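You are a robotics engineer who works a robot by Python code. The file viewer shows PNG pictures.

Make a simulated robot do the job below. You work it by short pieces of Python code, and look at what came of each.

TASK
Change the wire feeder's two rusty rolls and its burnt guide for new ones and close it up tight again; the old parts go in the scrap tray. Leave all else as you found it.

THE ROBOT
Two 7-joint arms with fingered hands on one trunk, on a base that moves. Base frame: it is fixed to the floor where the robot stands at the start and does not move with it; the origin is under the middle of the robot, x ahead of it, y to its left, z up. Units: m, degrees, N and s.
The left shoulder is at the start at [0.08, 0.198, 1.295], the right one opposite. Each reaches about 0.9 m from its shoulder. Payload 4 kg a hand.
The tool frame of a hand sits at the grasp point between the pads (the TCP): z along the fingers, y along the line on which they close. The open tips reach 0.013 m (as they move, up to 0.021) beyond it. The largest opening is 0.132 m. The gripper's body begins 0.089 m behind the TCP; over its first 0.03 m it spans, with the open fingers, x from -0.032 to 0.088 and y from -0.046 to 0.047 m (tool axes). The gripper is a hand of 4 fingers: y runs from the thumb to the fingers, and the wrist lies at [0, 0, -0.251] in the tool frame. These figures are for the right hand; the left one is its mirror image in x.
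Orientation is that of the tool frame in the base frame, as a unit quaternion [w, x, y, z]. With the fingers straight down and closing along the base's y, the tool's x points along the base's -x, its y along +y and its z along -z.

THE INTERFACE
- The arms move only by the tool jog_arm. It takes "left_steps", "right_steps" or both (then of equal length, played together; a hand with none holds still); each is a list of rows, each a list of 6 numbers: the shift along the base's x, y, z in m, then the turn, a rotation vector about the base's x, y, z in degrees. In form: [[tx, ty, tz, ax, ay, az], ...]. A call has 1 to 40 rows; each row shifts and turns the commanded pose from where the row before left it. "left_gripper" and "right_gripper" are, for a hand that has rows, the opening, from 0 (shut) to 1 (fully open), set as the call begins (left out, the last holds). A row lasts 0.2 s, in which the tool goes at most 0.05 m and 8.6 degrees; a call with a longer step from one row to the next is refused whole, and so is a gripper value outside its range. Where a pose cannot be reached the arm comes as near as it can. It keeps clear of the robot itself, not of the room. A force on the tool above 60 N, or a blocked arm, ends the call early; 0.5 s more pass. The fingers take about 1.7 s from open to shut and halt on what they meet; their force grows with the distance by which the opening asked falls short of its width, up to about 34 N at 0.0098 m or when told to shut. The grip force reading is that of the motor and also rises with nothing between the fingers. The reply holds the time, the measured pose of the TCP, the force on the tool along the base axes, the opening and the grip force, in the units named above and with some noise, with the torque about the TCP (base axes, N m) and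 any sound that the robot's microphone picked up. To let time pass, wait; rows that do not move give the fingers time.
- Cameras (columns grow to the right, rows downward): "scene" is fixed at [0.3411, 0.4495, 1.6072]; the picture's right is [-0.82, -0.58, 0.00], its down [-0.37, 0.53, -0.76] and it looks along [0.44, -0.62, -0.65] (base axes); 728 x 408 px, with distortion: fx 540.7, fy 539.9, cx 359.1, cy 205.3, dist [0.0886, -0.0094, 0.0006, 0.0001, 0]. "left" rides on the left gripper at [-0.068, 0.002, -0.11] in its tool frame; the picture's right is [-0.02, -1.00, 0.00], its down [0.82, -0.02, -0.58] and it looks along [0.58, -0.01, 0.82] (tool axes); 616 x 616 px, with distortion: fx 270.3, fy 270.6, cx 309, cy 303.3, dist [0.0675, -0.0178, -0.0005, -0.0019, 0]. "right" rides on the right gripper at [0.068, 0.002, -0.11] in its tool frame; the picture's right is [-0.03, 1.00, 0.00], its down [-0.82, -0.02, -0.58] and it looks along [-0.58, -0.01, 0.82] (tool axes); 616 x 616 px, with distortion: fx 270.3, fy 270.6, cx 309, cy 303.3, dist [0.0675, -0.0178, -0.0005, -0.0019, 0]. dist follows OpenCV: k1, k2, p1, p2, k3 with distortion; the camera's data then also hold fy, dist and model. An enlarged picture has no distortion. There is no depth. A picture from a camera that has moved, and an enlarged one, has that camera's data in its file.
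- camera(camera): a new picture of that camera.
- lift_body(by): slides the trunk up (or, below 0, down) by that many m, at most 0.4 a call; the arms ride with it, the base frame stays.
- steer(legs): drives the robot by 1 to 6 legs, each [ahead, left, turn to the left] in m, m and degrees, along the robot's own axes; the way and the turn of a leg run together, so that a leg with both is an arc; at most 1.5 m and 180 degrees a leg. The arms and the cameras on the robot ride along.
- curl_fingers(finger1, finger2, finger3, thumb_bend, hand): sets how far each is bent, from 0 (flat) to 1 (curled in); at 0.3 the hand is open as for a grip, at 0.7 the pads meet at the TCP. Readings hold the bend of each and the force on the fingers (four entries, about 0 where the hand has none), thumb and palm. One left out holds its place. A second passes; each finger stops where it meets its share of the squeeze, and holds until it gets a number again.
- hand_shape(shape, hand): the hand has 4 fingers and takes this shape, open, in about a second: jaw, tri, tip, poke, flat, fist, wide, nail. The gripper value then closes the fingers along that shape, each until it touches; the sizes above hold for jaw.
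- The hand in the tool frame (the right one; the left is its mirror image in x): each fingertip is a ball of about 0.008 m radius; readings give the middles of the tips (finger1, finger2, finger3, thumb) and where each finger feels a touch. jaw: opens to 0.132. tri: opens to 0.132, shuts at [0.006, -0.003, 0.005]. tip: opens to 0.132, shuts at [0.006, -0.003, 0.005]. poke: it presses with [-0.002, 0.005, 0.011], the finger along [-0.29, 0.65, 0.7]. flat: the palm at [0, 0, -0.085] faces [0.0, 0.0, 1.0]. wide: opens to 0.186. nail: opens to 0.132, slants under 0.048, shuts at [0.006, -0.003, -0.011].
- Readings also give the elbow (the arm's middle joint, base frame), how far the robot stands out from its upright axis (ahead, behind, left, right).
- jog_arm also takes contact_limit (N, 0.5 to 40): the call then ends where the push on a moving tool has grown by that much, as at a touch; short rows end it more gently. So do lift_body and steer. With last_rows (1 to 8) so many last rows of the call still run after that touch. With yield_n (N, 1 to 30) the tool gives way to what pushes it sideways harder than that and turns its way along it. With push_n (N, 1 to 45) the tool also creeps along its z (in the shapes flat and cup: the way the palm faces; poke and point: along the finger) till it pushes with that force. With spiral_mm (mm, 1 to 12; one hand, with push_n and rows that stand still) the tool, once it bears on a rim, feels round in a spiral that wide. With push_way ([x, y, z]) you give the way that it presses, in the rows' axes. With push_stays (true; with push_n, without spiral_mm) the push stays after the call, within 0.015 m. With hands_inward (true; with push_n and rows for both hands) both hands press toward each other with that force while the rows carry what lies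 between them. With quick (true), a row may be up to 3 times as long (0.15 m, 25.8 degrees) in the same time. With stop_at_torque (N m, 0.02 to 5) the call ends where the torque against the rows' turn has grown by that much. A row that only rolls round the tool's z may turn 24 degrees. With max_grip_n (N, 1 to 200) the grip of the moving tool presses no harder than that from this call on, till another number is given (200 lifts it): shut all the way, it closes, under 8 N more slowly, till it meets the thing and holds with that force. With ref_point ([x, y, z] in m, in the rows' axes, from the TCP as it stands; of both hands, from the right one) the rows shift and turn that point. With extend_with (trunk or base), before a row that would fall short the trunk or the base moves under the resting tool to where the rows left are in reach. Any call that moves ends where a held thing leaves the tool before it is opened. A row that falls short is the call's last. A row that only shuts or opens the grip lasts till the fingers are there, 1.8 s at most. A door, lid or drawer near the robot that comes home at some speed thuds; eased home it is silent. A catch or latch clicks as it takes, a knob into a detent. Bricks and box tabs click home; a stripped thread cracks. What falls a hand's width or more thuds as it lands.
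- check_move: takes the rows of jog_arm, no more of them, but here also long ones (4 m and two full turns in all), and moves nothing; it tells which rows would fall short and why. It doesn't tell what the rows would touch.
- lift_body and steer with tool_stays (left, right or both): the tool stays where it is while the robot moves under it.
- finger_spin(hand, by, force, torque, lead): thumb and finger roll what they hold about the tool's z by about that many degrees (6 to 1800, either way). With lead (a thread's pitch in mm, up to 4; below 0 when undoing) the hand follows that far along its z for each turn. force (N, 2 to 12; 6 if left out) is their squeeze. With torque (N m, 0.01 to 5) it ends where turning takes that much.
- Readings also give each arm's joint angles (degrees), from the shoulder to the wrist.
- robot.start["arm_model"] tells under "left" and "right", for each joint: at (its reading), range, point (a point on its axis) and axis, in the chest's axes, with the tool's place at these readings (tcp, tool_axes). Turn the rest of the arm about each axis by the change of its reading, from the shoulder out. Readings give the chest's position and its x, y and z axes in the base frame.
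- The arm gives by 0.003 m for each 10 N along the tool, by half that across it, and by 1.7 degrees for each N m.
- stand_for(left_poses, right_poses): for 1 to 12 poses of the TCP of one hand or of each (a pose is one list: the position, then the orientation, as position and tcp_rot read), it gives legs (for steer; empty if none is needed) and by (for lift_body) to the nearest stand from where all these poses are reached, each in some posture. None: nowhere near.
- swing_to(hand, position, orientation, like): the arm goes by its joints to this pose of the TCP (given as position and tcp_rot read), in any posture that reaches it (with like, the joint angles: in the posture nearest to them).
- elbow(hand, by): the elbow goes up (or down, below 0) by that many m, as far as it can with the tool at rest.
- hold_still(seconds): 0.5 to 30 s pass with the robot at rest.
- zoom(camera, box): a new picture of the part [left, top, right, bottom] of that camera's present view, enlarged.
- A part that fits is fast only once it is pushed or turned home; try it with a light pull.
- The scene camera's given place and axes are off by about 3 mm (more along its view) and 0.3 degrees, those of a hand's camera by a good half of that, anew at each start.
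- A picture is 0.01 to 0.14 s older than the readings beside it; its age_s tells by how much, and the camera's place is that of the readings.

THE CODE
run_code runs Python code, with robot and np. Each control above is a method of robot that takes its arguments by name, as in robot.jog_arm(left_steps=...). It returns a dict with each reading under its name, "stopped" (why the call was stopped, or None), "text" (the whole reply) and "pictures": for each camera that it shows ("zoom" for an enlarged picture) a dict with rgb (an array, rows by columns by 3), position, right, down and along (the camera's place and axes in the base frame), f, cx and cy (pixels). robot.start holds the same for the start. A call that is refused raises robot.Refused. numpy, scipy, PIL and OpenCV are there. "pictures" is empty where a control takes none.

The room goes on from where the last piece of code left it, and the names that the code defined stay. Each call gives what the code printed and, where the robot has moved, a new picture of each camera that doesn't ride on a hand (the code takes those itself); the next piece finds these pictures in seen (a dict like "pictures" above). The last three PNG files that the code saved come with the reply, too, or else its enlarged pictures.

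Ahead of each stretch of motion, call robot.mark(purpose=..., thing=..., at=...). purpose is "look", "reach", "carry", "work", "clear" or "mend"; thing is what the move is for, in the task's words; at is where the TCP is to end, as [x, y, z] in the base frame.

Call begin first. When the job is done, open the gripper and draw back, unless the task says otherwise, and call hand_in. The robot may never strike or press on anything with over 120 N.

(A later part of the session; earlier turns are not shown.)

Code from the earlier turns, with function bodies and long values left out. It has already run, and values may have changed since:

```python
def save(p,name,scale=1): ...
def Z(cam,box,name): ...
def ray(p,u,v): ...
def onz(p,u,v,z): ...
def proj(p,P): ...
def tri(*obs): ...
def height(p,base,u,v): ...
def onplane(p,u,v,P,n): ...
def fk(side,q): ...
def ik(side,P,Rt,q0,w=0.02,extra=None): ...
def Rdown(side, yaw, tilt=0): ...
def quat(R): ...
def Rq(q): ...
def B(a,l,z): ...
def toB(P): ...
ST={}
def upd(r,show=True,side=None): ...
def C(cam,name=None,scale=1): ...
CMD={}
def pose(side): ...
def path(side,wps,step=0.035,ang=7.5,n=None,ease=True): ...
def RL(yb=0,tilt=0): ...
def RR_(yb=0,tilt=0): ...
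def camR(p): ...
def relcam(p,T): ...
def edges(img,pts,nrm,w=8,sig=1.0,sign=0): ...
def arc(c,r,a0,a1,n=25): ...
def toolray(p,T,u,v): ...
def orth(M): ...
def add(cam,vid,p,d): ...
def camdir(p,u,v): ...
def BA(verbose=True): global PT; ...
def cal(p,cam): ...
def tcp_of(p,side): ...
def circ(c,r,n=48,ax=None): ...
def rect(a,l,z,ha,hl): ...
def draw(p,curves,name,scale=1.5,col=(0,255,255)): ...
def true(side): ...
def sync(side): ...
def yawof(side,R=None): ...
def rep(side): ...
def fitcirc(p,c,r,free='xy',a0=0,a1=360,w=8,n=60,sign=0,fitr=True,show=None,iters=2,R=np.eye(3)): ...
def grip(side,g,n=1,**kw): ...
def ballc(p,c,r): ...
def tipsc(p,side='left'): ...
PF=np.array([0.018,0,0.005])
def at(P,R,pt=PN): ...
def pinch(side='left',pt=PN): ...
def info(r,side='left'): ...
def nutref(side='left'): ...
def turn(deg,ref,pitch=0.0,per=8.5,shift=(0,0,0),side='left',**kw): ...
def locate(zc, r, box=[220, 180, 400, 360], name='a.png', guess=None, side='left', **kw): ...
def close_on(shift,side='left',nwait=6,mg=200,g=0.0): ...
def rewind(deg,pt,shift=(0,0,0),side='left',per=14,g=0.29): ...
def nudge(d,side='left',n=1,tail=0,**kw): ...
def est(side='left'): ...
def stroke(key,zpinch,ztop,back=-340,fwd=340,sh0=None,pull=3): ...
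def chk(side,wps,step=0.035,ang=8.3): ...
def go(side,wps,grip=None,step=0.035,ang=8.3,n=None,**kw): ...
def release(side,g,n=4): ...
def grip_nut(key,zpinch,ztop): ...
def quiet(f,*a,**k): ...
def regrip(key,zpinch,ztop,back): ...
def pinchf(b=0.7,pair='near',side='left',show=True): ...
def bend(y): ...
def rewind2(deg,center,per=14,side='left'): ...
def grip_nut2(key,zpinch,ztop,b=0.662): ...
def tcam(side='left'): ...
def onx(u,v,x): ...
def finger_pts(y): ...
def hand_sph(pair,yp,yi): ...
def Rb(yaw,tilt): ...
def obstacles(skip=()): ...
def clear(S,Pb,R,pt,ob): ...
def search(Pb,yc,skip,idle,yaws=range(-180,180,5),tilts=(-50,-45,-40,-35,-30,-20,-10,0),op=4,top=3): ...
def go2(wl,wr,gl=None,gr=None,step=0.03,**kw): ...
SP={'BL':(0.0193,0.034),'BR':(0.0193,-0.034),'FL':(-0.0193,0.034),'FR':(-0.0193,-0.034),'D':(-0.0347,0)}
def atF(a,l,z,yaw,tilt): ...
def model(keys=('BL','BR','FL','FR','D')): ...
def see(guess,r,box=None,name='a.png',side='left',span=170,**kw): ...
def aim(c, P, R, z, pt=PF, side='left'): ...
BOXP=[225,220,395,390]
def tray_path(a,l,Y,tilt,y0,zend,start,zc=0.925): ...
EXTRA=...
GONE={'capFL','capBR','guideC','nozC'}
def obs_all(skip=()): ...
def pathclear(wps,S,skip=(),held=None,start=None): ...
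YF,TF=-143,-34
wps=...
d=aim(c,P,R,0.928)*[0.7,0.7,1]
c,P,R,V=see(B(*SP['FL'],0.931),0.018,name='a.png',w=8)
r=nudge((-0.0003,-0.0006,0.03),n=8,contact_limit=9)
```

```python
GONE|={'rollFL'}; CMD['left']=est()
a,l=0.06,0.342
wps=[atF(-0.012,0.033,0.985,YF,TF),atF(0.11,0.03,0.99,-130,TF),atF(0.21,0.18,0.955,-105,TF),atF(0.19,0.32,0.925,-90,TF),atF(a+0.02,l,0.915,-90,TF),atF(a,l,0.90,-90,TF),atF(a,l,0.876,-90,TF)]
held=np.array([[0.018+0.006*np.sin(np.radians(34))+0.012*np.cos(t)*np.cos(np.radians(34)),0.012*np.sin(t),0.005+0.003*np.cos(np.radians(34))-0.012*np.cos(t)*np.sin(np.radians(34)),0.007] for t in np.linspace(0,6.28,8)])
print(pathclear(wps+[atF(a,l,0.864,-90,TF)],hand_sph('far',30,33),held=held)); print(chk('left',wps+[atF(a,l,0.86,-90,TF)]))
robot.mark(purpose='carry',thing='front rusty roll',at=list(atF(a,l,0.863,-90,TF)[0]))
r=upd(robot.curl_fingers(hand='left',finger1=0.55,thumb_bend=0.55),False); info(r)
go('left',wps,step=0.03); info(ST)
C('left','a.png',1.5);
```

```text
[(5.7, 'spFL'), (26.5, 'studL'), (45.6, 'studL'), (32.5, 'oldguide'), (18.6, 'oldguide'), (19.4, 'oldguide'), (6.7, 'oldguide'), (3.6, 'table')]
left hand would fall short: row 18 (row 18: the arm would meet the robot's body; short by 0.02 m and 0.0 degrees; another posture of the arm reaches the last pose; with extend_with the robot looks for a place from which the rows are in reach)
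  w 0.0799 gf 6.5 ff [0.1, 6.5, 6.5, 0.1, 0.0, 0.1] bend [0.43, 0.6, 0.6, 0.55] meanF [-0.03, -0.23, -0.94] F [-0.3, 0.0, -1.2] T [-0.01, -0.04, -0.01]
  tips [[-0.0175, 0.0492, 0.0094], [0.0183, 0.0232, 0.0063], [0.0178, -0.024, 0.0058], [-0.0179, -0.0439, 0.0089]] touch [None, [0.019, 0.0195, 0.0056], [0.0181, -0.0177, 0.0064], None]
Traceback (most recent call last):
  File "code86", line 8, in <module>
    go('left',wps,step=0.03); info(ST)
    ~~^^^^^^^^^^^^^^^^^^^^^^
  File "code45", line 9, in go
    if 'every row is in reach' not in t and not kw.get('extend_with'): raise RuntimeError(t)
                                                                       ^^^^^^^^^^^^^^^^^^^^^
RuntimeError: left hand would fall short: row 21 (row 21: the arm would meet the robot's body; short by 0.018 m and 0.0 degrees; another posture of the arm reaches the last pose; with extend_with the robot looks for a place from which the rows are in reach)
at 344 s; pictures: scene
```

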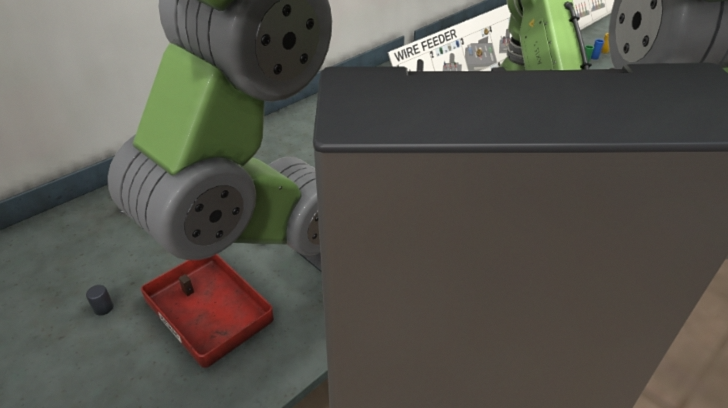

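```python
def tp(a,l,Y,zc,tf,start=(-0.012,0.033,YF)):
    return [atF(start[0],start[1],0.985,start[2],tf),atF(0.11,0.03,0.99,start[2]+(Y-start[2])*0.25,tf),atF(0.22,0.18,0.95,start[2]+(Y-start[2])*0.7,tf),atF(0.2,l-0.01,zc+0.003,Y,tf),atF(a+0.015,l,zc,Y,tf),atF(a,l,zc-0.012,Y,tf),atF(a,l,0.876,Y,tf)]
for a,l in ((0.06,0.342),(0.068,0.35),(0.06,0.30),(0.07,0.295)):
    for Y in (-105,-90,-75):
        for zc in (0.908,):
            w=tp(a,l,Y,zc,TF); ok=[chk('left',w+[atF(a,l,0.86,Y,TF)],step=s)[:40] for s in (0.03,0.025)]
            print(a,l,Y,zc,ok,min(pathclear(w[1:]+[atF(a,l,0.866,Y,TF)],hand_sph('far',30,33),held=held,start=w[0])))
```

```text
0.06 0.342 -105 0.908 ['left hand would fall short: row 21, 23 (', 'left hand would fall short: row 26 (row '] (1.7, 'trayL')
0.06 0.342 -90 0.908 ['left hand would fall short: row 22 (row ', 'left hand would fall short: row 26 (row '] (5.4, 'oldguide')
0.06 0.342 -75 0.908 ['left hand would fall short: row 22 (row ', 'left hand would fall short: row 26 (row '] (1.7, 'trayL')
0.068 0.35 -105 0.908 ['left hand would fall short: row 23 (row ', 'left hand would fall short: row 26 (row '] (-0.9, 'trayL')
0.068 0.35 -90 0.908 ['every row is in reach', 'left hand would fall short: row 27 (row '] (-2.7, 'oldguide')
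0.068 0.35 -75 0.908 ['left hand would fall short: row 22 (row ', 'left hand would fall short: row 27 (row '] (-1.6, 'oldguide')
0.06 0.3 -105 0.908 ['left hand would fall short: row 20 (row ', 'left hand would fall short: row 24 (row '] (5.6, 'table')
0.06 0.3 -90 0.908 ['left hand would fall short: row 21 (row ', 'left hand would fall short: row 24 (row '] (5.6, 'table')
0.06 0.3 -75 0.908 ['left hand would fall short: row 21 (row ', 'left hand would fall short: row 24 (row '] (5.6, 'table')
0.07 0.295 -105 0.908 ['left hand would fall short: row 20 (row ', 'left hand would fall short: row 24 (row '] (5.6, 'table')
0.07 0.295 -90 0.908 ['left hand would fall short: row 20 (row ', 'left hand would fall short: row 24 (row '] (4.8, 'oldguide')
0.07 0.295 -75 0.908 ['left hand would fall short: row 20 (row ', 'left hand would fall short: row 24 (row '] (5.6, 'table')
at 344 s; pictures: scene
```

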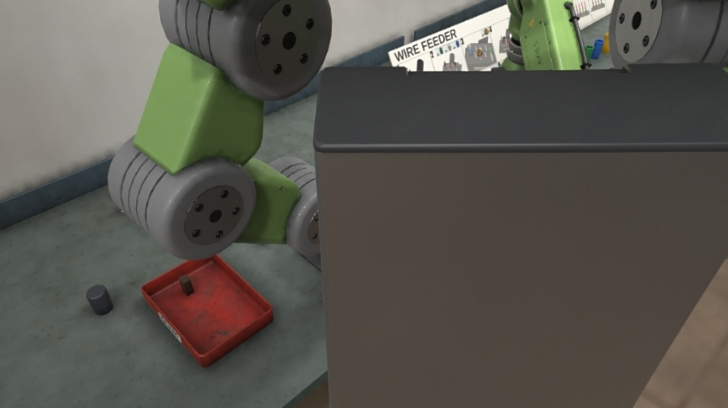

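```python
a,l,Y=0.06,0.342,-90
w=tp(a,l,Y,0.908,TF)
go('left',w[:4],step=0.03); info(ST); print(ST['left_elbow'])
print(chk('left',w[4:]+[atF(a,l,0.86,Y,TF)],step=0.025))
Z('left',BOXP,'a.png');
```

```text
t 347.9 stopped: None base [0.4872, 0.08, -54.4] chest z 1.42
  left pos [1.0353 0.1071 0.9261] B [0.2036 0.3447 0.9261] zax [ 0.1043  0.5476 -0.8302] F [0.7, 0.4, 0.1] T [0.0, 0.02, 0.01] w 0.0789 gf 6.3 q [27.5, -26.9, 59.3, 62.3, 13.0, -128.8, -122.5]
  >> ["left joints allow a turn about the tool's z of: [50.0, -290.0]", 'stops so far: 1, the hardest at 65 N']
  w 0.0789 gf 6.3 ff [0.1, 6.5, 6.4, 0.0, 0.0, 0.1] bend [0.44, 0.6, 0.6, 0.55] meanF None F [0.7, 0.4, 0.1] T [0.0, 0.02, 0.01]
  tips [[-0.0175, 0.0492, 0.0094], [0.0183, 0.0232, 0.0063], [0.0178, -0.024, 0.0058], [-0.0179, -0.0439, 0.0089]] touch [None, [0.0188, 0.0183, 0.0059], [0.0188, -0.0188, 0.0057], None]
[0.7314, 0.1092, 1.1465]
every row is in reach
at 348 s; pictures: scene, a.png
```

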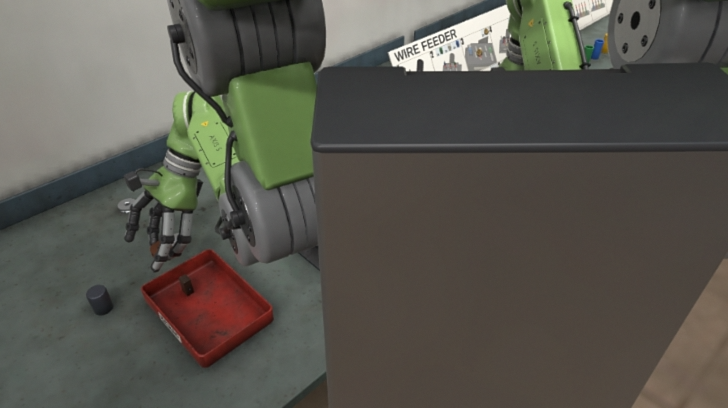

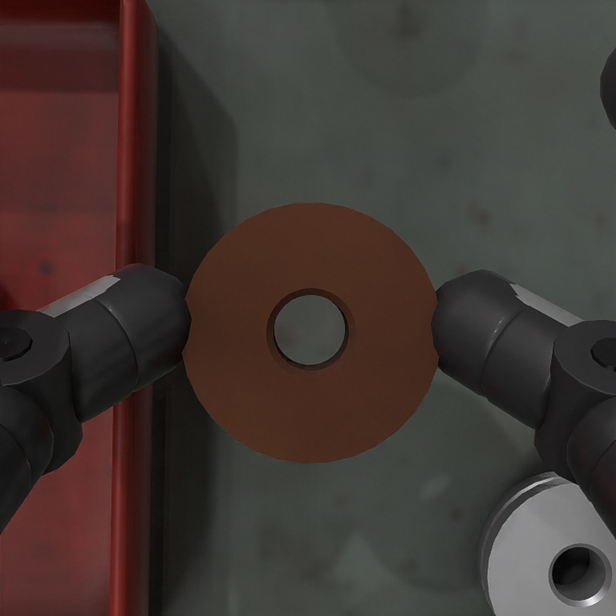

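```python
l=0.338; w=tp(a,l,Y,0.908,TF)
print(pathclear(w[4:]+[atF(a,l,0.864,Y,TF)],hand_sph('far',30,48),held=held))
go('left',w[4:],step=0.025)
r=nudge((0,0,-0.018),n=6,contact_limit=2); print(toB(pinch(pt=PF))); info(r)
robot.mark(purpose='clear',thing='front rusty roll',at=list(atF(a,l,0.91,Y,TF)[0]))
pinchf(0.565,'far')
Z('left',[190,185,430,425],'a.png');
```

```text
[(9.9, 'oldguide'), (16.1, 'oldguide'), (7.1, 'oldguide'), (3.6, 'table')]
t 350.0 stopped: stopped in row 5 (left hand): the arm was blocked (arm near the robot's body); the commanded pose is now the measured one base [0.4871, 0.08, -54.4] chest z 1.3861
  left pos [0.9702 0.1212 0.9262] B [0.137  0.3466 0.9262] zax [ 0.1051  0.5473 -0.8303] F [0.5, -0.6, -0.5] T [0.01, 0.0, -0.01] w 0.0789 gf 6.5 q [24.2, -37.9, 55.4, 85.2, 22.7, -144.1, -113.7]
  >> ["left joints allow a turn about the tool's z of: [60.0, -80.0]", 'stops so far: 2, the hardest at 65 N', "stopped in row 5 (left hand): the arm was blocked (arm near the robot's body); the commanded pose is now the measured one"]
t 351.8 stopped: stopped in row 6 (left hand): the force on the tool changed by as much as was asked; the commanded pose now lies on the row's line, as far along as the tool got base [0.4872, 0.08, -54.4] chest z 1.3855
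  left pos [0.9691 0.1219 0.915 ] B [0.1358 0.3471 0.915 ] zax [ 0.1086  0.5468 -0.8302] F [0.2, -0.7, -0.1] T [-0.01, 0.03, -0.02] w 0.0789 gf 7.1 q [24.1, -37.0, 53.3, 84.6, 20.9, -141.1, -114.8]
  >> ["left joints allow a turn about the tool's z of: [60.0, -110.0]", 'stops so far: 2, the hardest at 65 N', "stopped in row 6 (left hand): the force on the tool changed by as much as was asked; the commanded pose now lies on the row's line, as far along as the tool got"]
[0.1369 0.334  0.8988]
  w 0.0789 gf 7.1 ff [0.0, 7.6, 7.4, 0.1, 0.0, 0.0] bend [0.44, 0.6, 0.6, 0.56] meanF None F [0.2, -0.7, -0.1] T [-0.01, 0.03, -0.02]
  tips [[-0.0175, 0.0492, 0.0094], [0.0183, 0.0232, 0.0063], [0.0178, -0.024, 0.0058], [-0.0179, -0.0439, 0.0089]] touch [None, [0.0187, 0.0187, 0.0056], [0.0183, -0.0194, 0.0061], None]
  t 352.9 None
  w 0.0512 gf 0.0 ff [0.0, 0.0, 0.0, 0.0, 0.0, 0.0] bend [0.54, 0.56, 0.56, 0.55] meanF [-0.18, -0.05, 0.07] F [0.2, -1.3, -0.4] T [0.02, -0.01, 0.01]
  tips [[-0.0183, 0.0335, 0.0065], [0.0175, 0.0318, 0.0047], [0.0182, -0.0305, 0.005], [-0.0177, -0.0323, 0.0057]] touch None
at 353 s; pictures: scene, a.png
```

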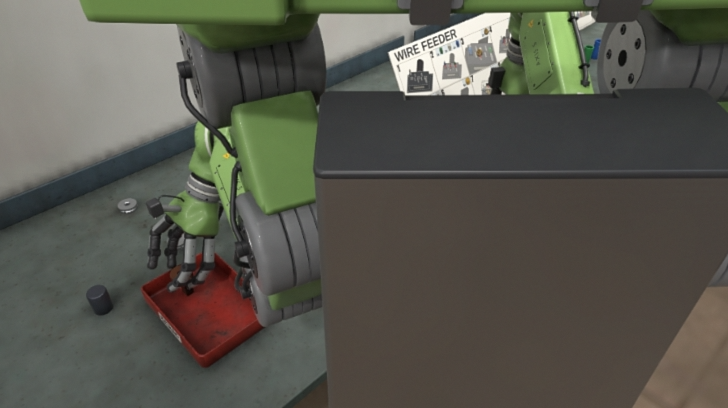

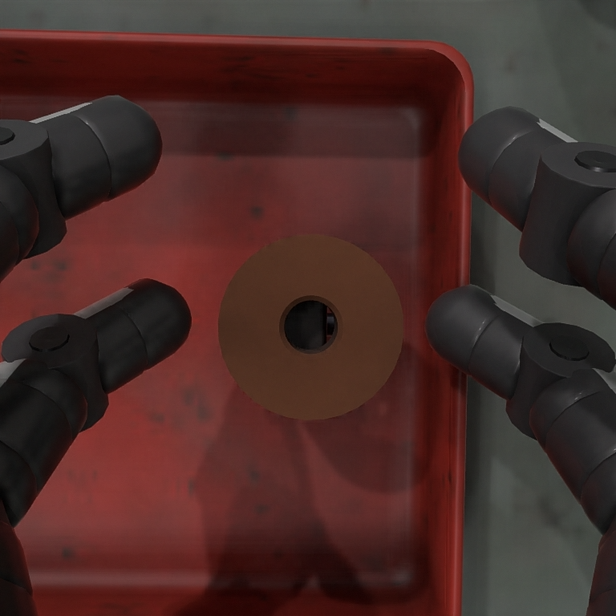

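```python
_go2=go
def go(side,wps,*a,allow=False,**k):
    r=_go2(side,wps,*a,**k)
    if r['stopped'] and not allow: raise RuntimeError(r['stopped'])
    return r
robot.mark(purpose='mend',thing='front rusty roll',at=list(atF(0.06,0.338,0.863,Y,TF)[0]))
pinchf(0.632,'far')
assert min(ST['left_finger forces'][1:3])>4
r=nudge((0,0,0.009),n=2); info(r); print(r['left_elbow'])
r=upd(robot.elbow(hand='left',by=-0.05),True,'left'); print(r['left_elbow'],r['text'].split('\n')[-2:]); CMD['left']=est()
w=[atF(0.085,0.338,0.907,Y,TF),atF(0.062,0.338,0.897,Y,TF),atF(0.062,0.338,0.876,Y,TF)]
print(chk('left',w+[atF(0.062,0.338,0.86,Y,TF)],step=0.02))
Z('left',[190,185,430,425],'a.png');
```

```text
t 354.0 None
  w 0.0499 gf 7.0 ff [0.0, 7.3, 7.5, 0.0, 0.1, 0.1] bend [0.55, 0.6, 0.6, 0.55] meanF [0.1, -0.36, 1.05] F [-0.4, -0.3, 2.1] T [-0.01, 0.06, 0.01]
  tips [[-0.018, 0.0317, 0.0055], [0.0184, 0.0242, 0.0076], [0.0186, -0.0243, 0.0064], [-0.0177, -0.0323, 0.0057]] touch [None, [0.0185, 0.0184, 0.0056], [0.0189, -0.0189, 0.0059], None]
t 354.7 stopped: None base [0.4872, 0.08, -54.4] chest z 1.3864
  left pos [0.9708 0.1214 0.9215] B [0.1376 0.3469 0.9215] zax [ 0.1094  0.5453 -0.831 ] F [-0.6, 0.5, -1.2] T [0.01, 0.03, -0.02] w 0.0499 gf 7.5 q [24.2, -37.7, 54.7, 85.0, 22.0, -142.9, -114.2]
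  >> ["left joints allow a turn about the tool's z of: [60.0, -90.0]", 'stops so far: 2, the hardest at 65 N']
  w 0.0499 gf 7.5 ff [0.1, 7.4, 7.5, 0.0, 0.0, 0.0] bend [0.55, 0.6, 0.6, 0.55] meanF None F [-0.6, 0.5, -1.2] T [0.01, 0.03, -0.02]
  tips [[-0.018, 0.0317, 0.0055], [0.0184, 0.0242, 0.0076], [0.0186, -0.0243, 0.0064], [-0.0177, -0.0323, 0.0057]] touch [None, [0.0185, 0.0177, 0.0059], [0.0187, -0.0186, 0.0058], None]
[0.6787, 0.1374, 1.1028]
t 356.0 stopped: None base [0.4872, 0.08, -54.4] chest z 1.3821
  left pos [0.9711 0.1209 0.9218] B [0.1379 0.3464 0.9218] zax [ 0.1106  0.5441 -0.8317] F [-0.4, 0.4, -1.4] T [0.0, 0.01, 0.0] w 0.0499 gf 7.4 q [24.1, -19.6, 22.6, 107.6, 35.1, -161.0, -104.1]
[0.6813, 0.1329, 1.0587] ['chest axes: [[0.5824, -0.8129, -0.0015], [0.8129, 0.5824, -0.0004], [0.0012, -0.001, 1.0]]', 'stops so far: 2, the hardest at 65 N']
every row is in reach
at 356 s; pictures: scene, a.png
```

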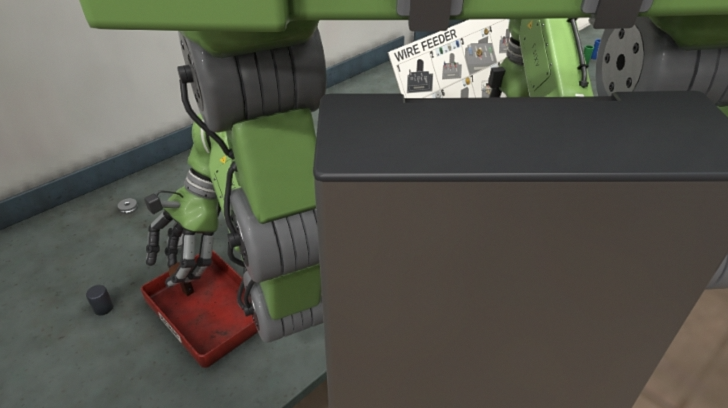

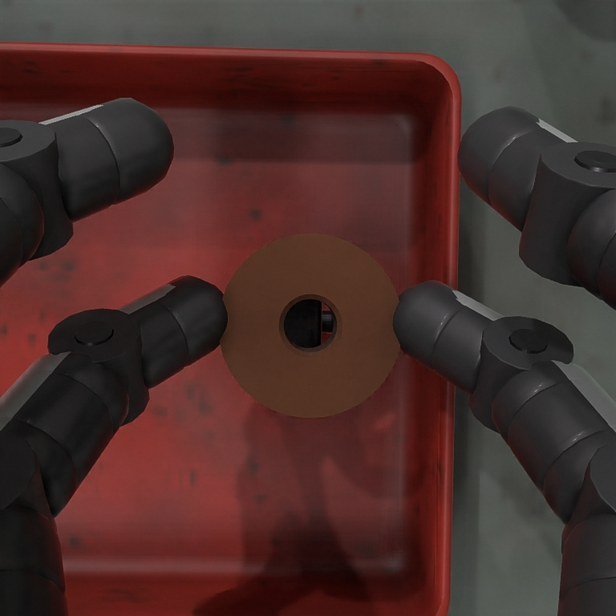

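```python
go('left',w,step=0.02)
r=nudge((0,0,-0.018),n=6,contact_limit=2); p=toB(pinch(pt=PF)); print(p); info(r)
assert p[2]<0.868
robot.mark(purpose='clear',thing='front rusty roll',at=list(atF(0.062,0.338,0.91,Y,TF)[0]))
pinchf(0.565,'far')
Z('left',[190,185,430,425],'a.png'); print(ST['left_elbow'])
```

```text
t 357.5 stopped: None base [0.4872, 0.08, -54.4] chest z 1.3982
  left pos [0.8965 0.138  0.8912] B [0.0615 0.3495 0.8912] zax [ 0.1048  0.5546 -0.8255] F [0.2, 0.7, -0.8] T [0.03, -0.02, -0.01] w 0.0499 gf 6.9 q [18.1, -31.6, 19.4, 111.8, 25.8, -146.7, -104.8]
  >> ["left joints allow a turn about the tool's z of: [70.0, -90.0]", 'stops so far: 2, the hardest at 65 N']
t 359.1 stopped: stopped in row 6 (left hand): the force on the tool changed by as much as was asked; the commanded pose now lies on the row's line, as far along as the tool got base [0.4872, 0.08, -54.4] chest z 1.3981
  left pos [0.8965 0.139  0.8799] B [0.0613 0.3505 0.8799] zax [ 0.1028  0.5534 -0.8266] F [-0.8, 0.6, 2.4] T [-0.01, 0.08, 0.0] w 0.0499 gf 6.3 q [17.9, -31.0, 18.1, 110.8, 23.9, -143.8, -106.0]
  >> ["left joints allow a turn about the tool's z of: [60.0, -260.0]", 'stops so far: 2, the hardest at 65 N', "stopped in row 6 (left hand): the force on the tool changed by as much as was asked; the commanded pose now lies on the row's line, as far along as the tool got"]
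[0.0608 0.3384 0.8661]
  w 0.0499 gf 6.3 ff [0.1, 7.6, 5.3, 0.0, 0.0, 0.0] bend [0.55, 0.59, 0.6, 0.55] meanF None F [-0.8, 0.6, 2.4] T [-0.01, 0.08, 0.0]
  tips [[-0.018, 0.0317, 0.0055], [0.0181, 0.0247, 0.0064], [0.0176, -0.0229, 0.0056], [-0.0177, -0.0323, 0.0057]] touch [None, [0.0197, 0.0214, 0.0092], [0.0194, -0.0185, 0.0057], None]
  t 360.2 None
  w 0.0499 gf 2.0 ff [0.0, 3.6, 0.0, 0.1, 0.0, 0.0] bend [0.55, 0.54, 0.56, 0.55] meanF [-0.19, -0.07, 1.43] F [0.2, -0.6, 3.4] T [-0.04, 0.14, 0.01]
  tips [[-0.018, 0.0317, 0.0055], [0.0179, 0.033, 0.008], [0.0183, -0.0295, 0.0063], [-0.0177, -0.0323, 0.0057]] touch [None, [0.0232, 0.034, 0.0164], None, None]
[0.6221, 0.1821, 1.0835]
at 360 s; pictures: scene, a.png
```

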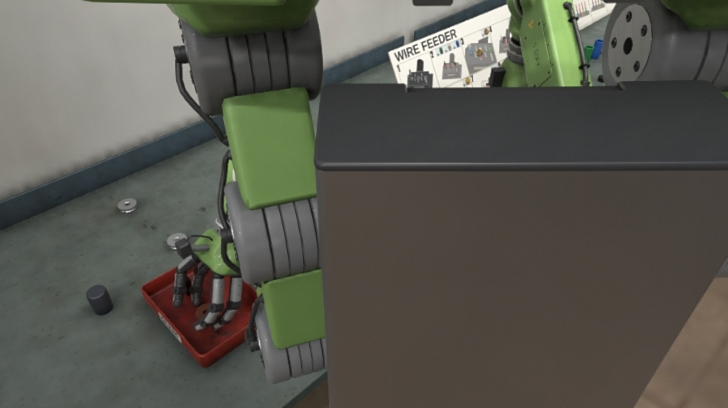

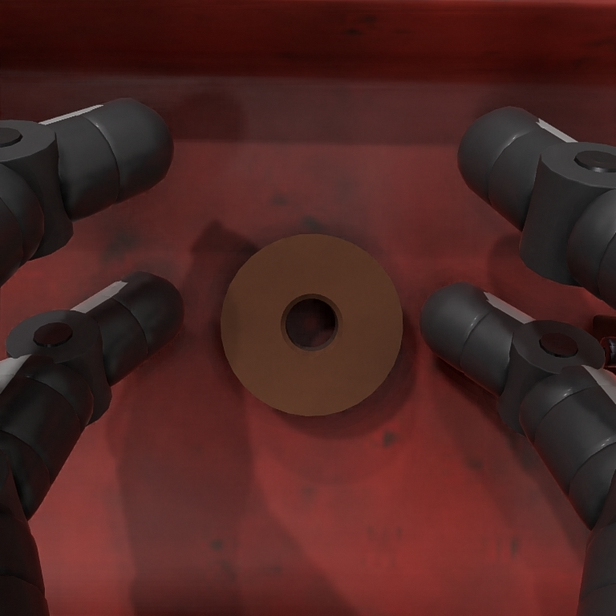

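```python
EXTRA['oldroll1']=(0.061,0.338,0.018,0.866)
CMD['left']=est(); a,l=0.2566,0.2803; Y2=-115
w=[atF(0.061,0.338,0.895,-90,TF),atF(0.085,0.336,0.915,-90,TF),atF(0.2,0.305,0.918,-105,TF),atF(0.245,0.284,0.905,Y2,TF),atF(a,l,0.885,Y2,TF)]
print(pathclear(w,hand_sph('far',31,32)),pathclear([atF(a,l,0.86,Y2,TF)],hand_sph('far',31,75),start=w[-1],skip=('roll2','table')))
robot.mark(purpose='reach',thing='new roll',at=list(atF(a,l,0.86,Y2,TF)[0]))
go('left',w,step=0.03)
r=upd(robot.curl_fingers(hand='left',finger1=0.3,thumb_bend=0.3,finger2=0.565,finger3=0.565),False); info(r)
c,P,R,V=see(B(a,l,0.862),0.018,name='a.png',span=180)
```

```text
[(4.1, 'oldroll1'), (14.3, 'oldguide'), (19.2, 'oldguide'), (28.0, 'trayF'), (18.4, 'roll2')] [(17.3, 'trayF')]
t 363.2 stopped: None base [0.4872, 0.08, -54.4] chest z 1.3974
  left pos [1.0827 0.0447 0.8979] B [0.2617 0.2921 0.8979] zax [ 0.3229  0.4508 -0.8322] F [0.8, -0.2, -0.3] T [-0.01, 0.02, 0.01] w 0.0498 gf 0.1 q [21.8, -2.5, 13.2, 92.9, 9.0, -123.8, -146.7]
  >> ["left joints allow a turn about the tool's z of: [20.0, -320.0]", 'stops so far: 2, the hardest at 65 N']
  w 0.1083 gf 0.1 ff [0.0, 0.1, 0.0, 0.0, 0.0, 0.1] bend [0.38, 0.56, 0.56, 0.36] meanF [0.06, 0.19, 0.04] F [0.1, 0.2, 0.3] T [0.01, 0.01, 0.0]
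  tips [[-0.018, 0.06, 0.0074], [0.0184, 0.0312, 0.0051], [0.0183, -0.0306, 0.0065], [-0.0184, -0.0633, 0.008]] touch None
  circle B [0.2589 0.2814 0.862 ] r 0.0182 res 0.00003  minus far pinch (B axes) [ 0.0025  0.0004 -0.0227]
at 364 s; pictures: scene, a.png
```

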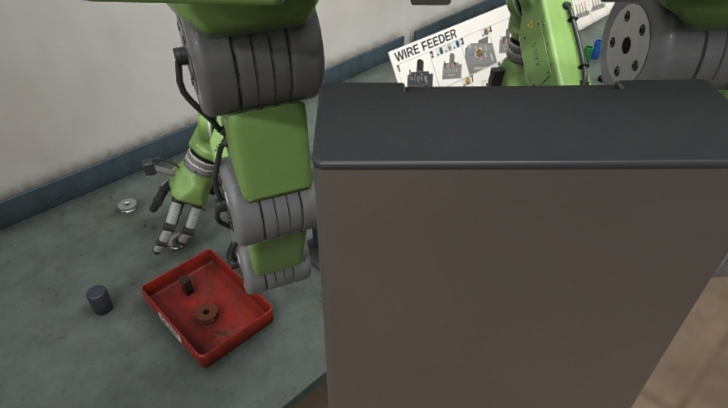

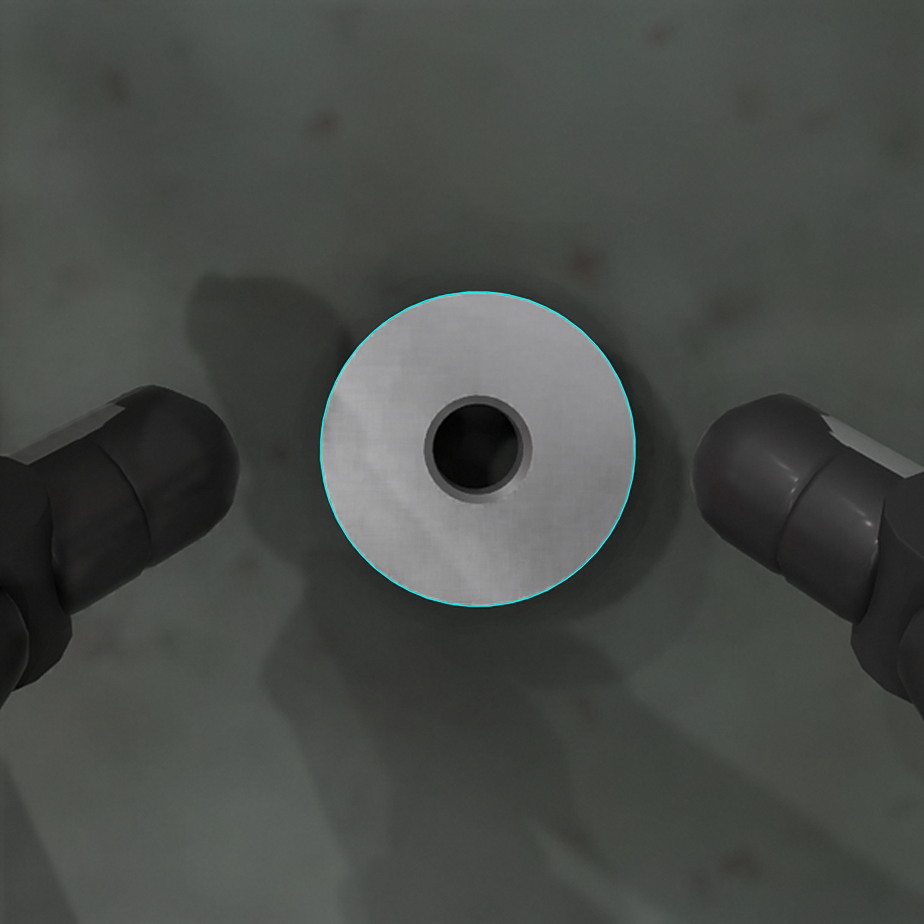

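```python
d=aim(c,P,R,0.866)*[0.8,0.8,1]; print(d)
rows=[[*map(float,d/3),0,0,0]]*3+[[0,0,-0.0015,0,0,0]]*6
r=upd(robot.jog_arm(left_steps=rows,contact_limit=2.5),True,'left'); info(r)
c,P,R,V=see(B(a+0.002,l,0.862),0.018,name='a.png',span=180); print(toB(P+R@PF))
```

```text
[ 0.002  -0.0001 -0.0183]
t 366.9 stopped: stopped in row 9 (left hand): the force on the tool changed by as much as was asked; the commanded pose now lies on the row's line, as far along as the tool got base [0.4872, 0.08, -54.4] chest z 1.3974
  left pos [1.0858 0.0442 0.8749] B [0.2648 0.2922 0.8749] zax [ 0.3229  0.4508 -0.8322] F [-0.6, -0.8, 1.2] T [-0.01, 0.0, -0.03] w 0.1352 gf 0.1 q [21.9, -1.2, 11.1, 89.5, 6.2, -118.4, -147.7]
  w 0.1352 gf 0.1 ff [0.0, 0.8, 0.0, 0.1, 0.0, 0.1] bend [0.3, 0.56, 0.56, 0.31] meanF None F [-0.6, -0.8, 1.2] T [-0.01, 0.0, -0.03]
  tips [[-0.019, 0.0734, 0.0057], [0.0184, 0.0312, 0.0051], [0.0184, -0.0321, 0.0047], [-0.0182, -0.0761, 0.0047]] touch [None, [0.0231, 0.0318, 0.0147], None, None]
  circle B [0.259 0.282 0.862] r 0.0180 res 0.00000  minus far pinch (B axes) [-0.0011  0.001   0.0019]
[0.2601 0.281  0.8601]
at 367 s; pictures: scene, a.png
```

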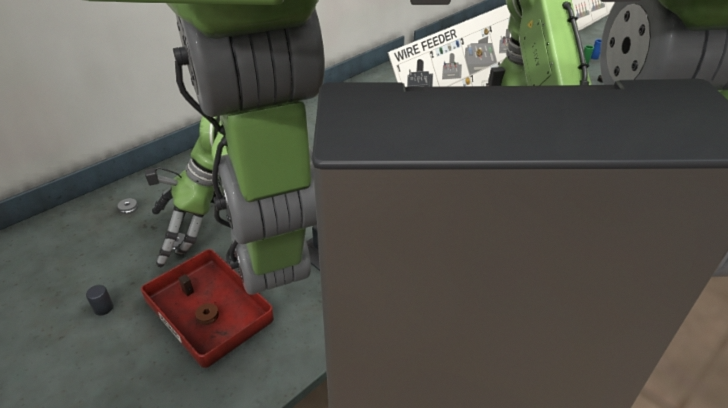

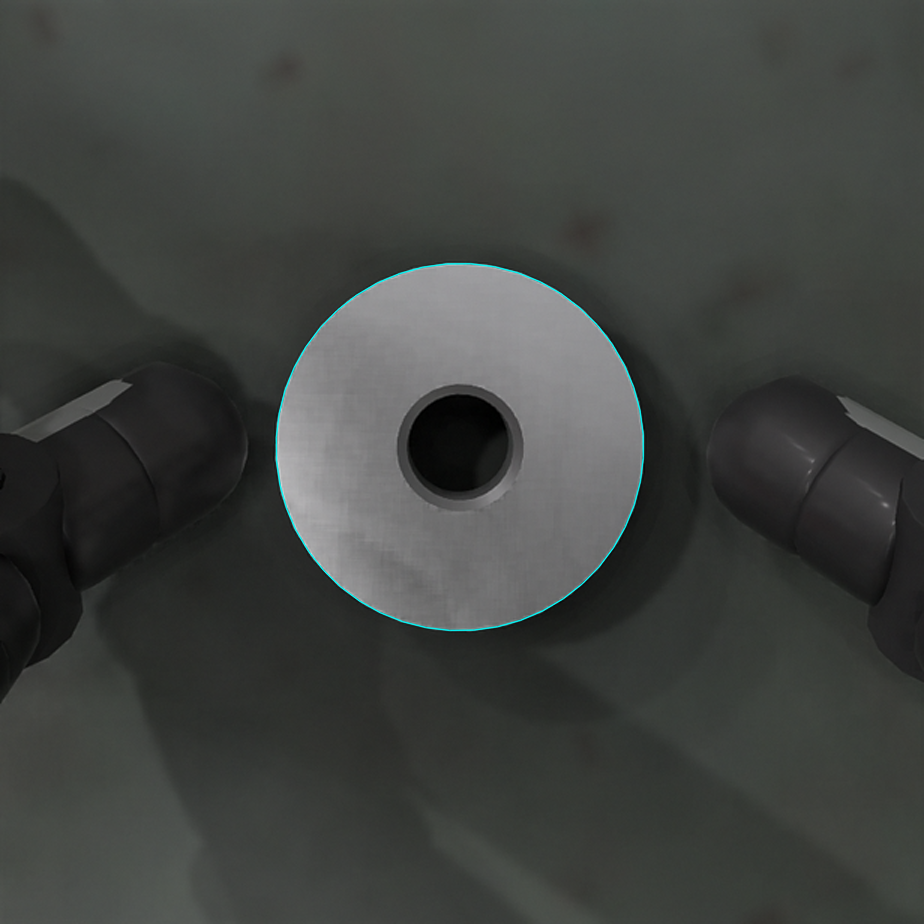

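```python
pinchf(0.632,'far')
Z('left',BOXP,'a.png')
robot.mark(purpose='carry',thing='new roll',at=list(atF(*SP['FL'],0.929,YF,TF)[0]))
if min(ST['left_finger forces'][1:3])>4:
    r=nudge((0,0,0.016),n=3); info(r)
    Z('left',BOXP,'b.png'); Z('scene',[140,200,220,270],'c.png')
```

```text
t 368.2 None
  w 0.1359 gf 6.7 ff [0.0, 7.5, 5.5, 0.0, 0.0, 0.0] bend [0.3, 0.58, 0.62, 0.3] meanF [0.37, -0.37, 1.65] F [0.8, 0.0, 3.0] T [0.0, 0.09, 0.01]
  tips [[-0.019, 0.0734, 0.0057], [0.018, 0.0283, 0.0055], [0.0182, -0.0197, 0.0054], [-0.0178, -0.0779, 0.0054]] touch [None, [0.0201, 0.0244, 0.0099], [0.0186, -0.0138, 0.0058], None]
t 369.2 stopped: None base [0.4871, 0.08, -54.4] chest z 1.3974
  left pos [1.0865 0.0441 0.8897] B [0.2655 0.2922 0.8897] zax [ 0.3244  0.4491 -0.8325] F [-0.2, 0.2, -0.5] T [0.01, -0.05, 0.04] w 0.1359 gf 4.1 q [21.9, -1.7, 12.7, 91.1, 7.9, -121.6, -147.2]
  >> ["left joints allow a turn about the tool's z of: [20.0, -320.0]", 'stops so far: 2, the hardest at 65 N']
  w 0.1359 gf 4.1 ff [0.0, 4.6, 4.4, 0.1, 0.0, 0.0] bend [0.3, 0.56, 0.64, 0.3] meanF None F [-0.2, 0.2, -0.5] T [0.01, -0.05, 0.04]
  tips [[-0.019, 0.0734, 0.0057], [0.0181, 0.0295, 0.0068], [0.0174, -0.0176, 0.0047], [-0.0178, -0.0779, 0.0054]] touch [None, [0.0184, 0.0246, 0.0065], [0.0189, -0.0123, 0.0038], None]
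at 369 s; pictures: scene, a.png, b.png, c.png
```

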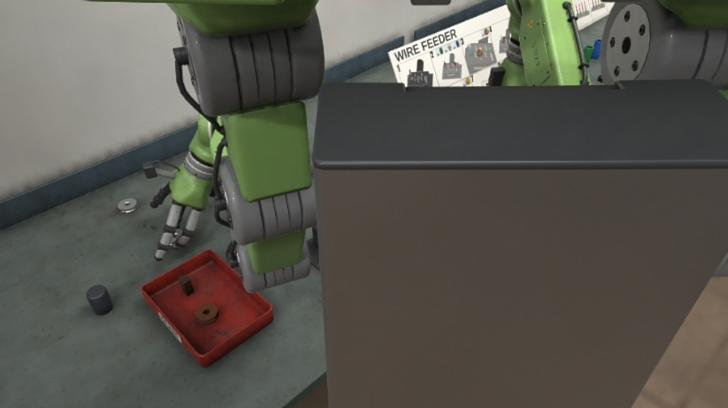

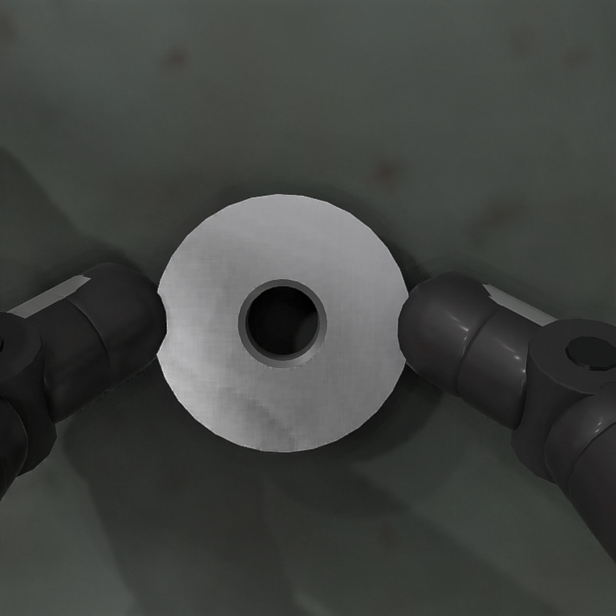

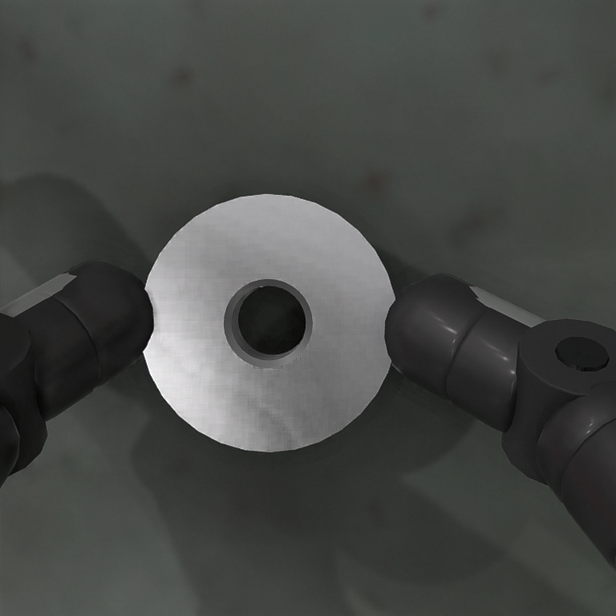

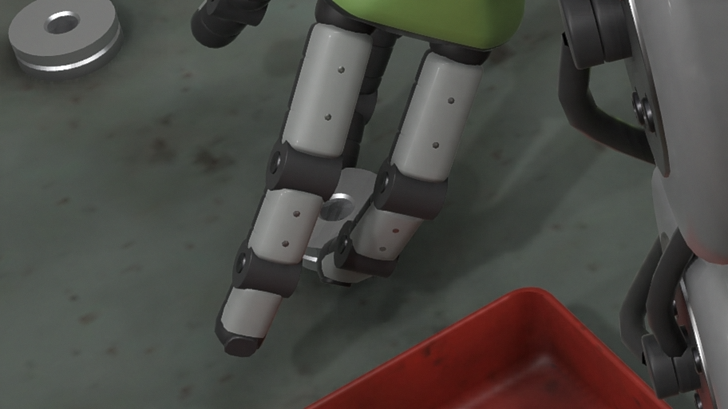

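```python
pinchf(0.632,'far')
Z('left',BOXP,'b.png');
```

```text
t 370.0 None
  w 0.1359 gf 5.5 ff [0.1, 5.7, 5.7, 0.1, 0.1, 0.0] bend [0.3, 0.59, 0.61, 0.3] meanF [-0.09, 0.03, -0.82] F [0.5, 0.1, -1.2] T [0.01, 0.01, -0.01]
  tips [[-0.019, 0.0734, 0.0057], [0.0174, 0.0252, 0.0061], [0.0188, -0.0229, 0.0057], [-0.0178, -0.0779, 0.0054]] touch [None, [0.0177, 0.0196, 0.0069], [0.0193, -0.0165, 0.007], None]
at 370 s; pictures: scene, b.png
```

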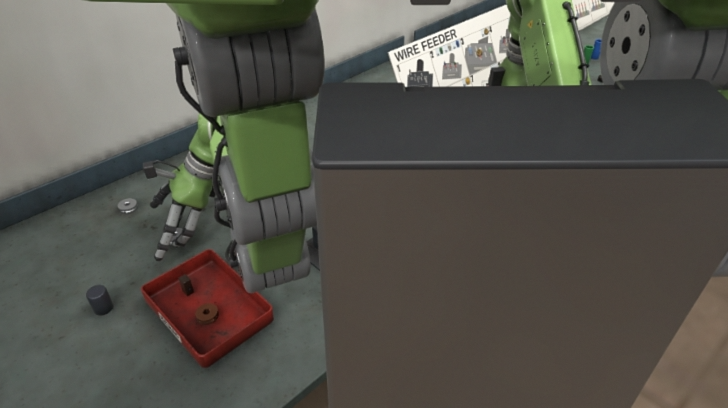

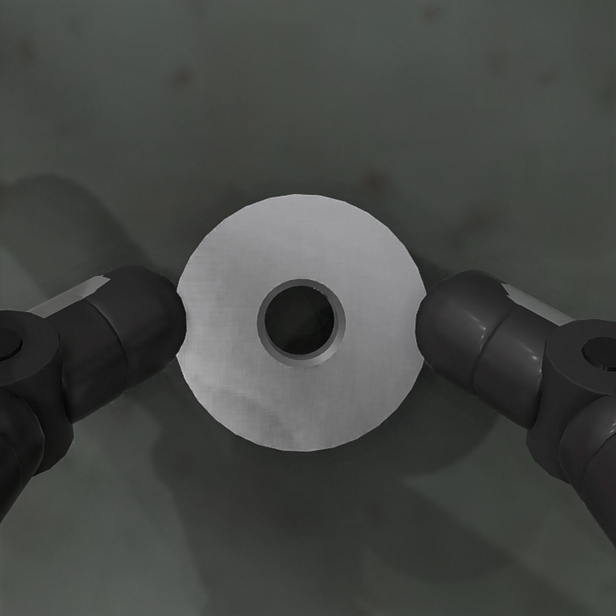

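```python
EXTRA.pop('roll2'); CMD['left']=est()
w=[atF(0.255,0.275,0.915,Y2,TF),atF(0.22,0.18,0.965,-122,TF),atF(0.10,0.05,0.992,-136,TF),atF(0.0,0.034,0.985,YF,TF),atF(-0.0188,0.0335,0.957,YF,TF)]
print(pathclear(w,hand_sph('far',25,75),held=held))
go('left',w,step=0.028); info(ST)
BOXZ=[265,265,355,355]
V=Z('left',BOXP,'a.png'); V2=Z('left',BOXZ,'b.png'); W=Z('right',[275,350,375,450],'c.png'); print(toB(pinch(pt=PF)))
```

```text
[(18.1, 'table'), (56.0, 'trayF'), (39.1, 'studL'), (20.9, 'studL'), (3.6, 'spFL')]
t 374.1 stopped: None base [0.4872, 0.08, -54.4] chest z 1.421
  left pos [ 0.7693 -0.1547  0.9732] B [-0.0096  0.0384  0.9732] zax [ 0.5041  0.2522 -0.826 ] F [-0.1, -0.2, -0.7] T [0.01, -0.03, 0.0] w 0.1359 gf 6.0 q [-44.2, -31.4, 68.3, 63.0, 40.3, -161.1, -83.7]
  >> ["left joints allow a turn about the tool's z of: [90.0, -260.0]", 'stops so far: 2, the hardest at 65 N']
  w 0.1359 gf 6.0 ff [0.1, 5.9, 5.9, 0.0, 0.0, 0.0] bend [0.3, 0.59, 0.61, 0.3] meanF None F [-0.1, -0.2, -0.7] T [0.01, -0.03, 0.0]
  tips [[-0.0176, 0.0741, 0.0053], [0.0175, 0.0262, 0.0053], [0.0184, -0.0222, 0.0065], [-0.0178, -0.0779, 0.0054]] touch [None, [0.0184, 0.0205, 0.0059], [0.0194, -0.0152, 0.0062], None]
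[-0.0203  0.0312  0.9594]
at 374 s; pictures: scene, a.png, b.png, c.png
```

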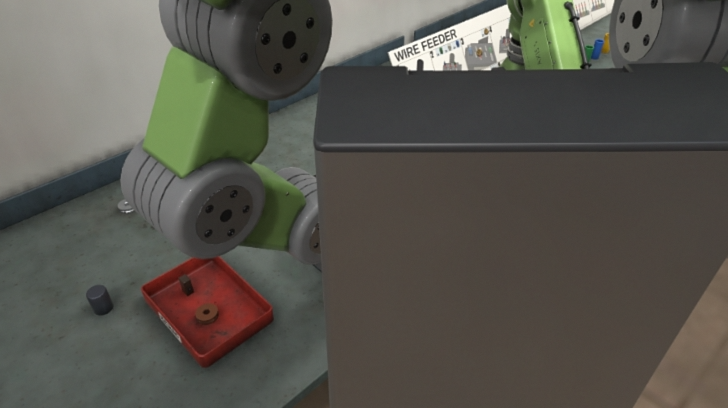

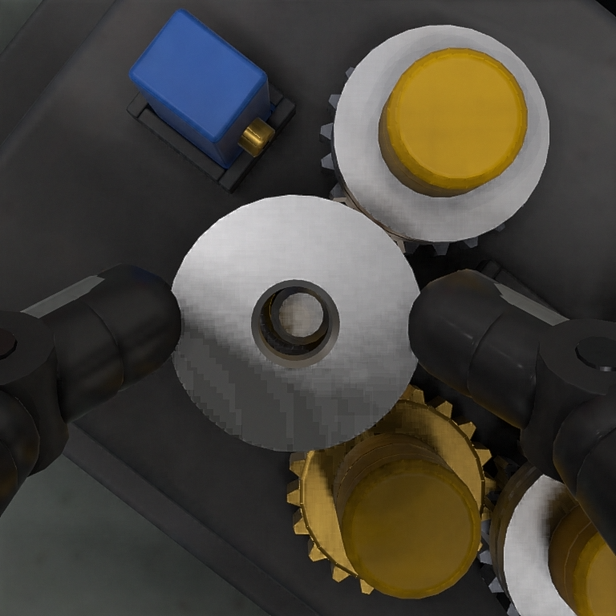

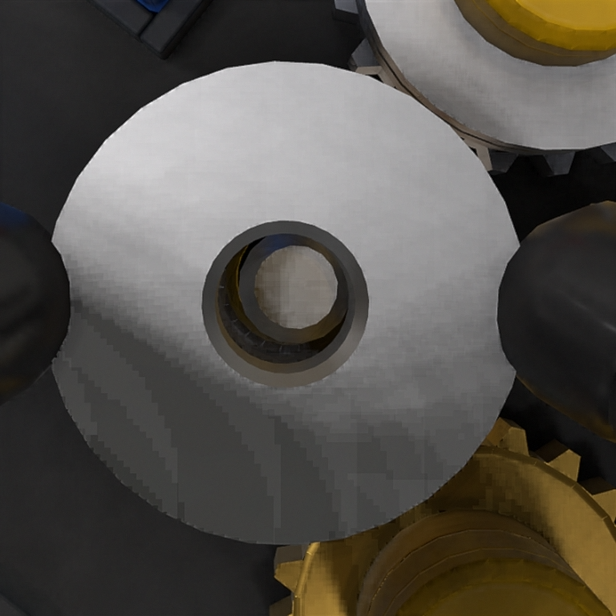

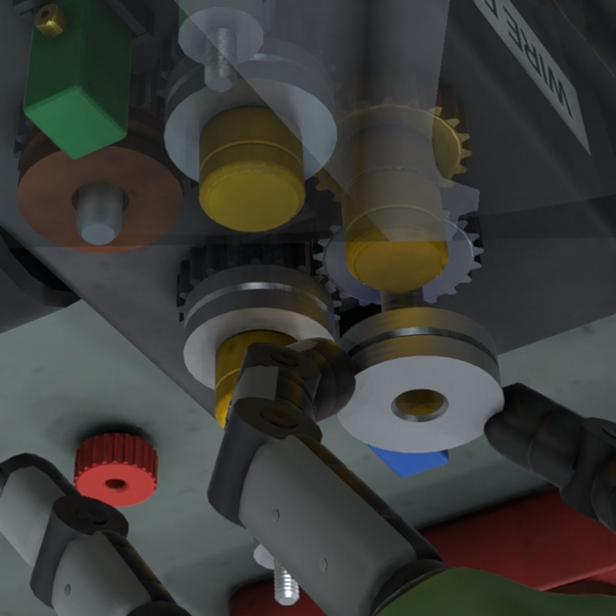

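```python
def offs(zroll,box=BOXZ,name='b.png',g1=None,g2=None):
    V=Z('left',box,name); Vc=cal(V,'left')
    c1,r1,e1,_=fitcirc(Vc,onz(Vc,*g1,0.941),0.0036,w=7,iters=2)
    c2,r2,e2,_=fitcirc(Vc,onz(Vc,*g2,zroll),0.0062,w=7,iters=2)
    draw(Vc,[circ(c1,r1),circ(c2,r2)],name); print('  spindle',toB(c1),r1,' roll hole',toB(c2),r2,' diff B',toB(c1)-toB(c2)); return (c1-c2)*[1,1,0]
d=offs(0.9612,g1=(296,287),g2=(286,304))
rows=[[*map(float,d*0.8+[0,0,-0.005]),0,0,0]]+[[0,0,-0.003,0,0,0]]*10
r=upd(robot.jog_arm(left_steps=rows,contact_limit=4),True,'left'); info(r); print(toB(pinch(pt=PF)))
V=Z('left',BOXP,'a.png'); W=Z('right',[275,350,375,450],'c.png')
```

```text
spindle [-0.0197  0.0328  0.941 ] 0.003505588342050399  roll hole [-0.0209  0.0332  0.9612] 0.006163793693257869  diff B [ 0.0012 -0.0004 -0.0202]
t 376.7 stopped: stopped in row 11 (left hand): the force on the tool changed by as much as was asked; the commanded pose now lies on the row's line, as far along as the tool got base [0.4872, 0.08, -54.4] chest z 1.4209
  left pos [ 0.771  -0.1544  0.9461] B [-0.008   0.039   0.9461] zax [ 0.4999  0.2487 -0.8296] F [0.5, -0.5, -0.1] T [-0.03, -0.01, 0.0] w 0.1359 gf 6.5 q [-43.7, -28.0, 59.8, 66.1, 35.0, -154.3, -88.9]
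  w 0.1359 gf 6.5 ff [0.0, 6.0, 6.8, 0.1, 0.1, 0.0] bend [0.3, 0.59, 0.61, 0.3] meanF None F [0.5, -0.5, -0.1] T [-0.03, -0.01, 0.0]
  tips [[-0.0176, 0.0741, 0.0053], [0.0175, 0.0262, 0.0053], [0.0184, -0.0222, 0.0065], [-0.0178, -0.0779, 0.0054]] touch [None, [0.0176, 0.0201, 0.006], [0.0189, -0.0166, 0.0065], None]
[-0.0181  0.0331  0.9306]
at 377 s; pictures: scene, b.png, a.png, c.png
```

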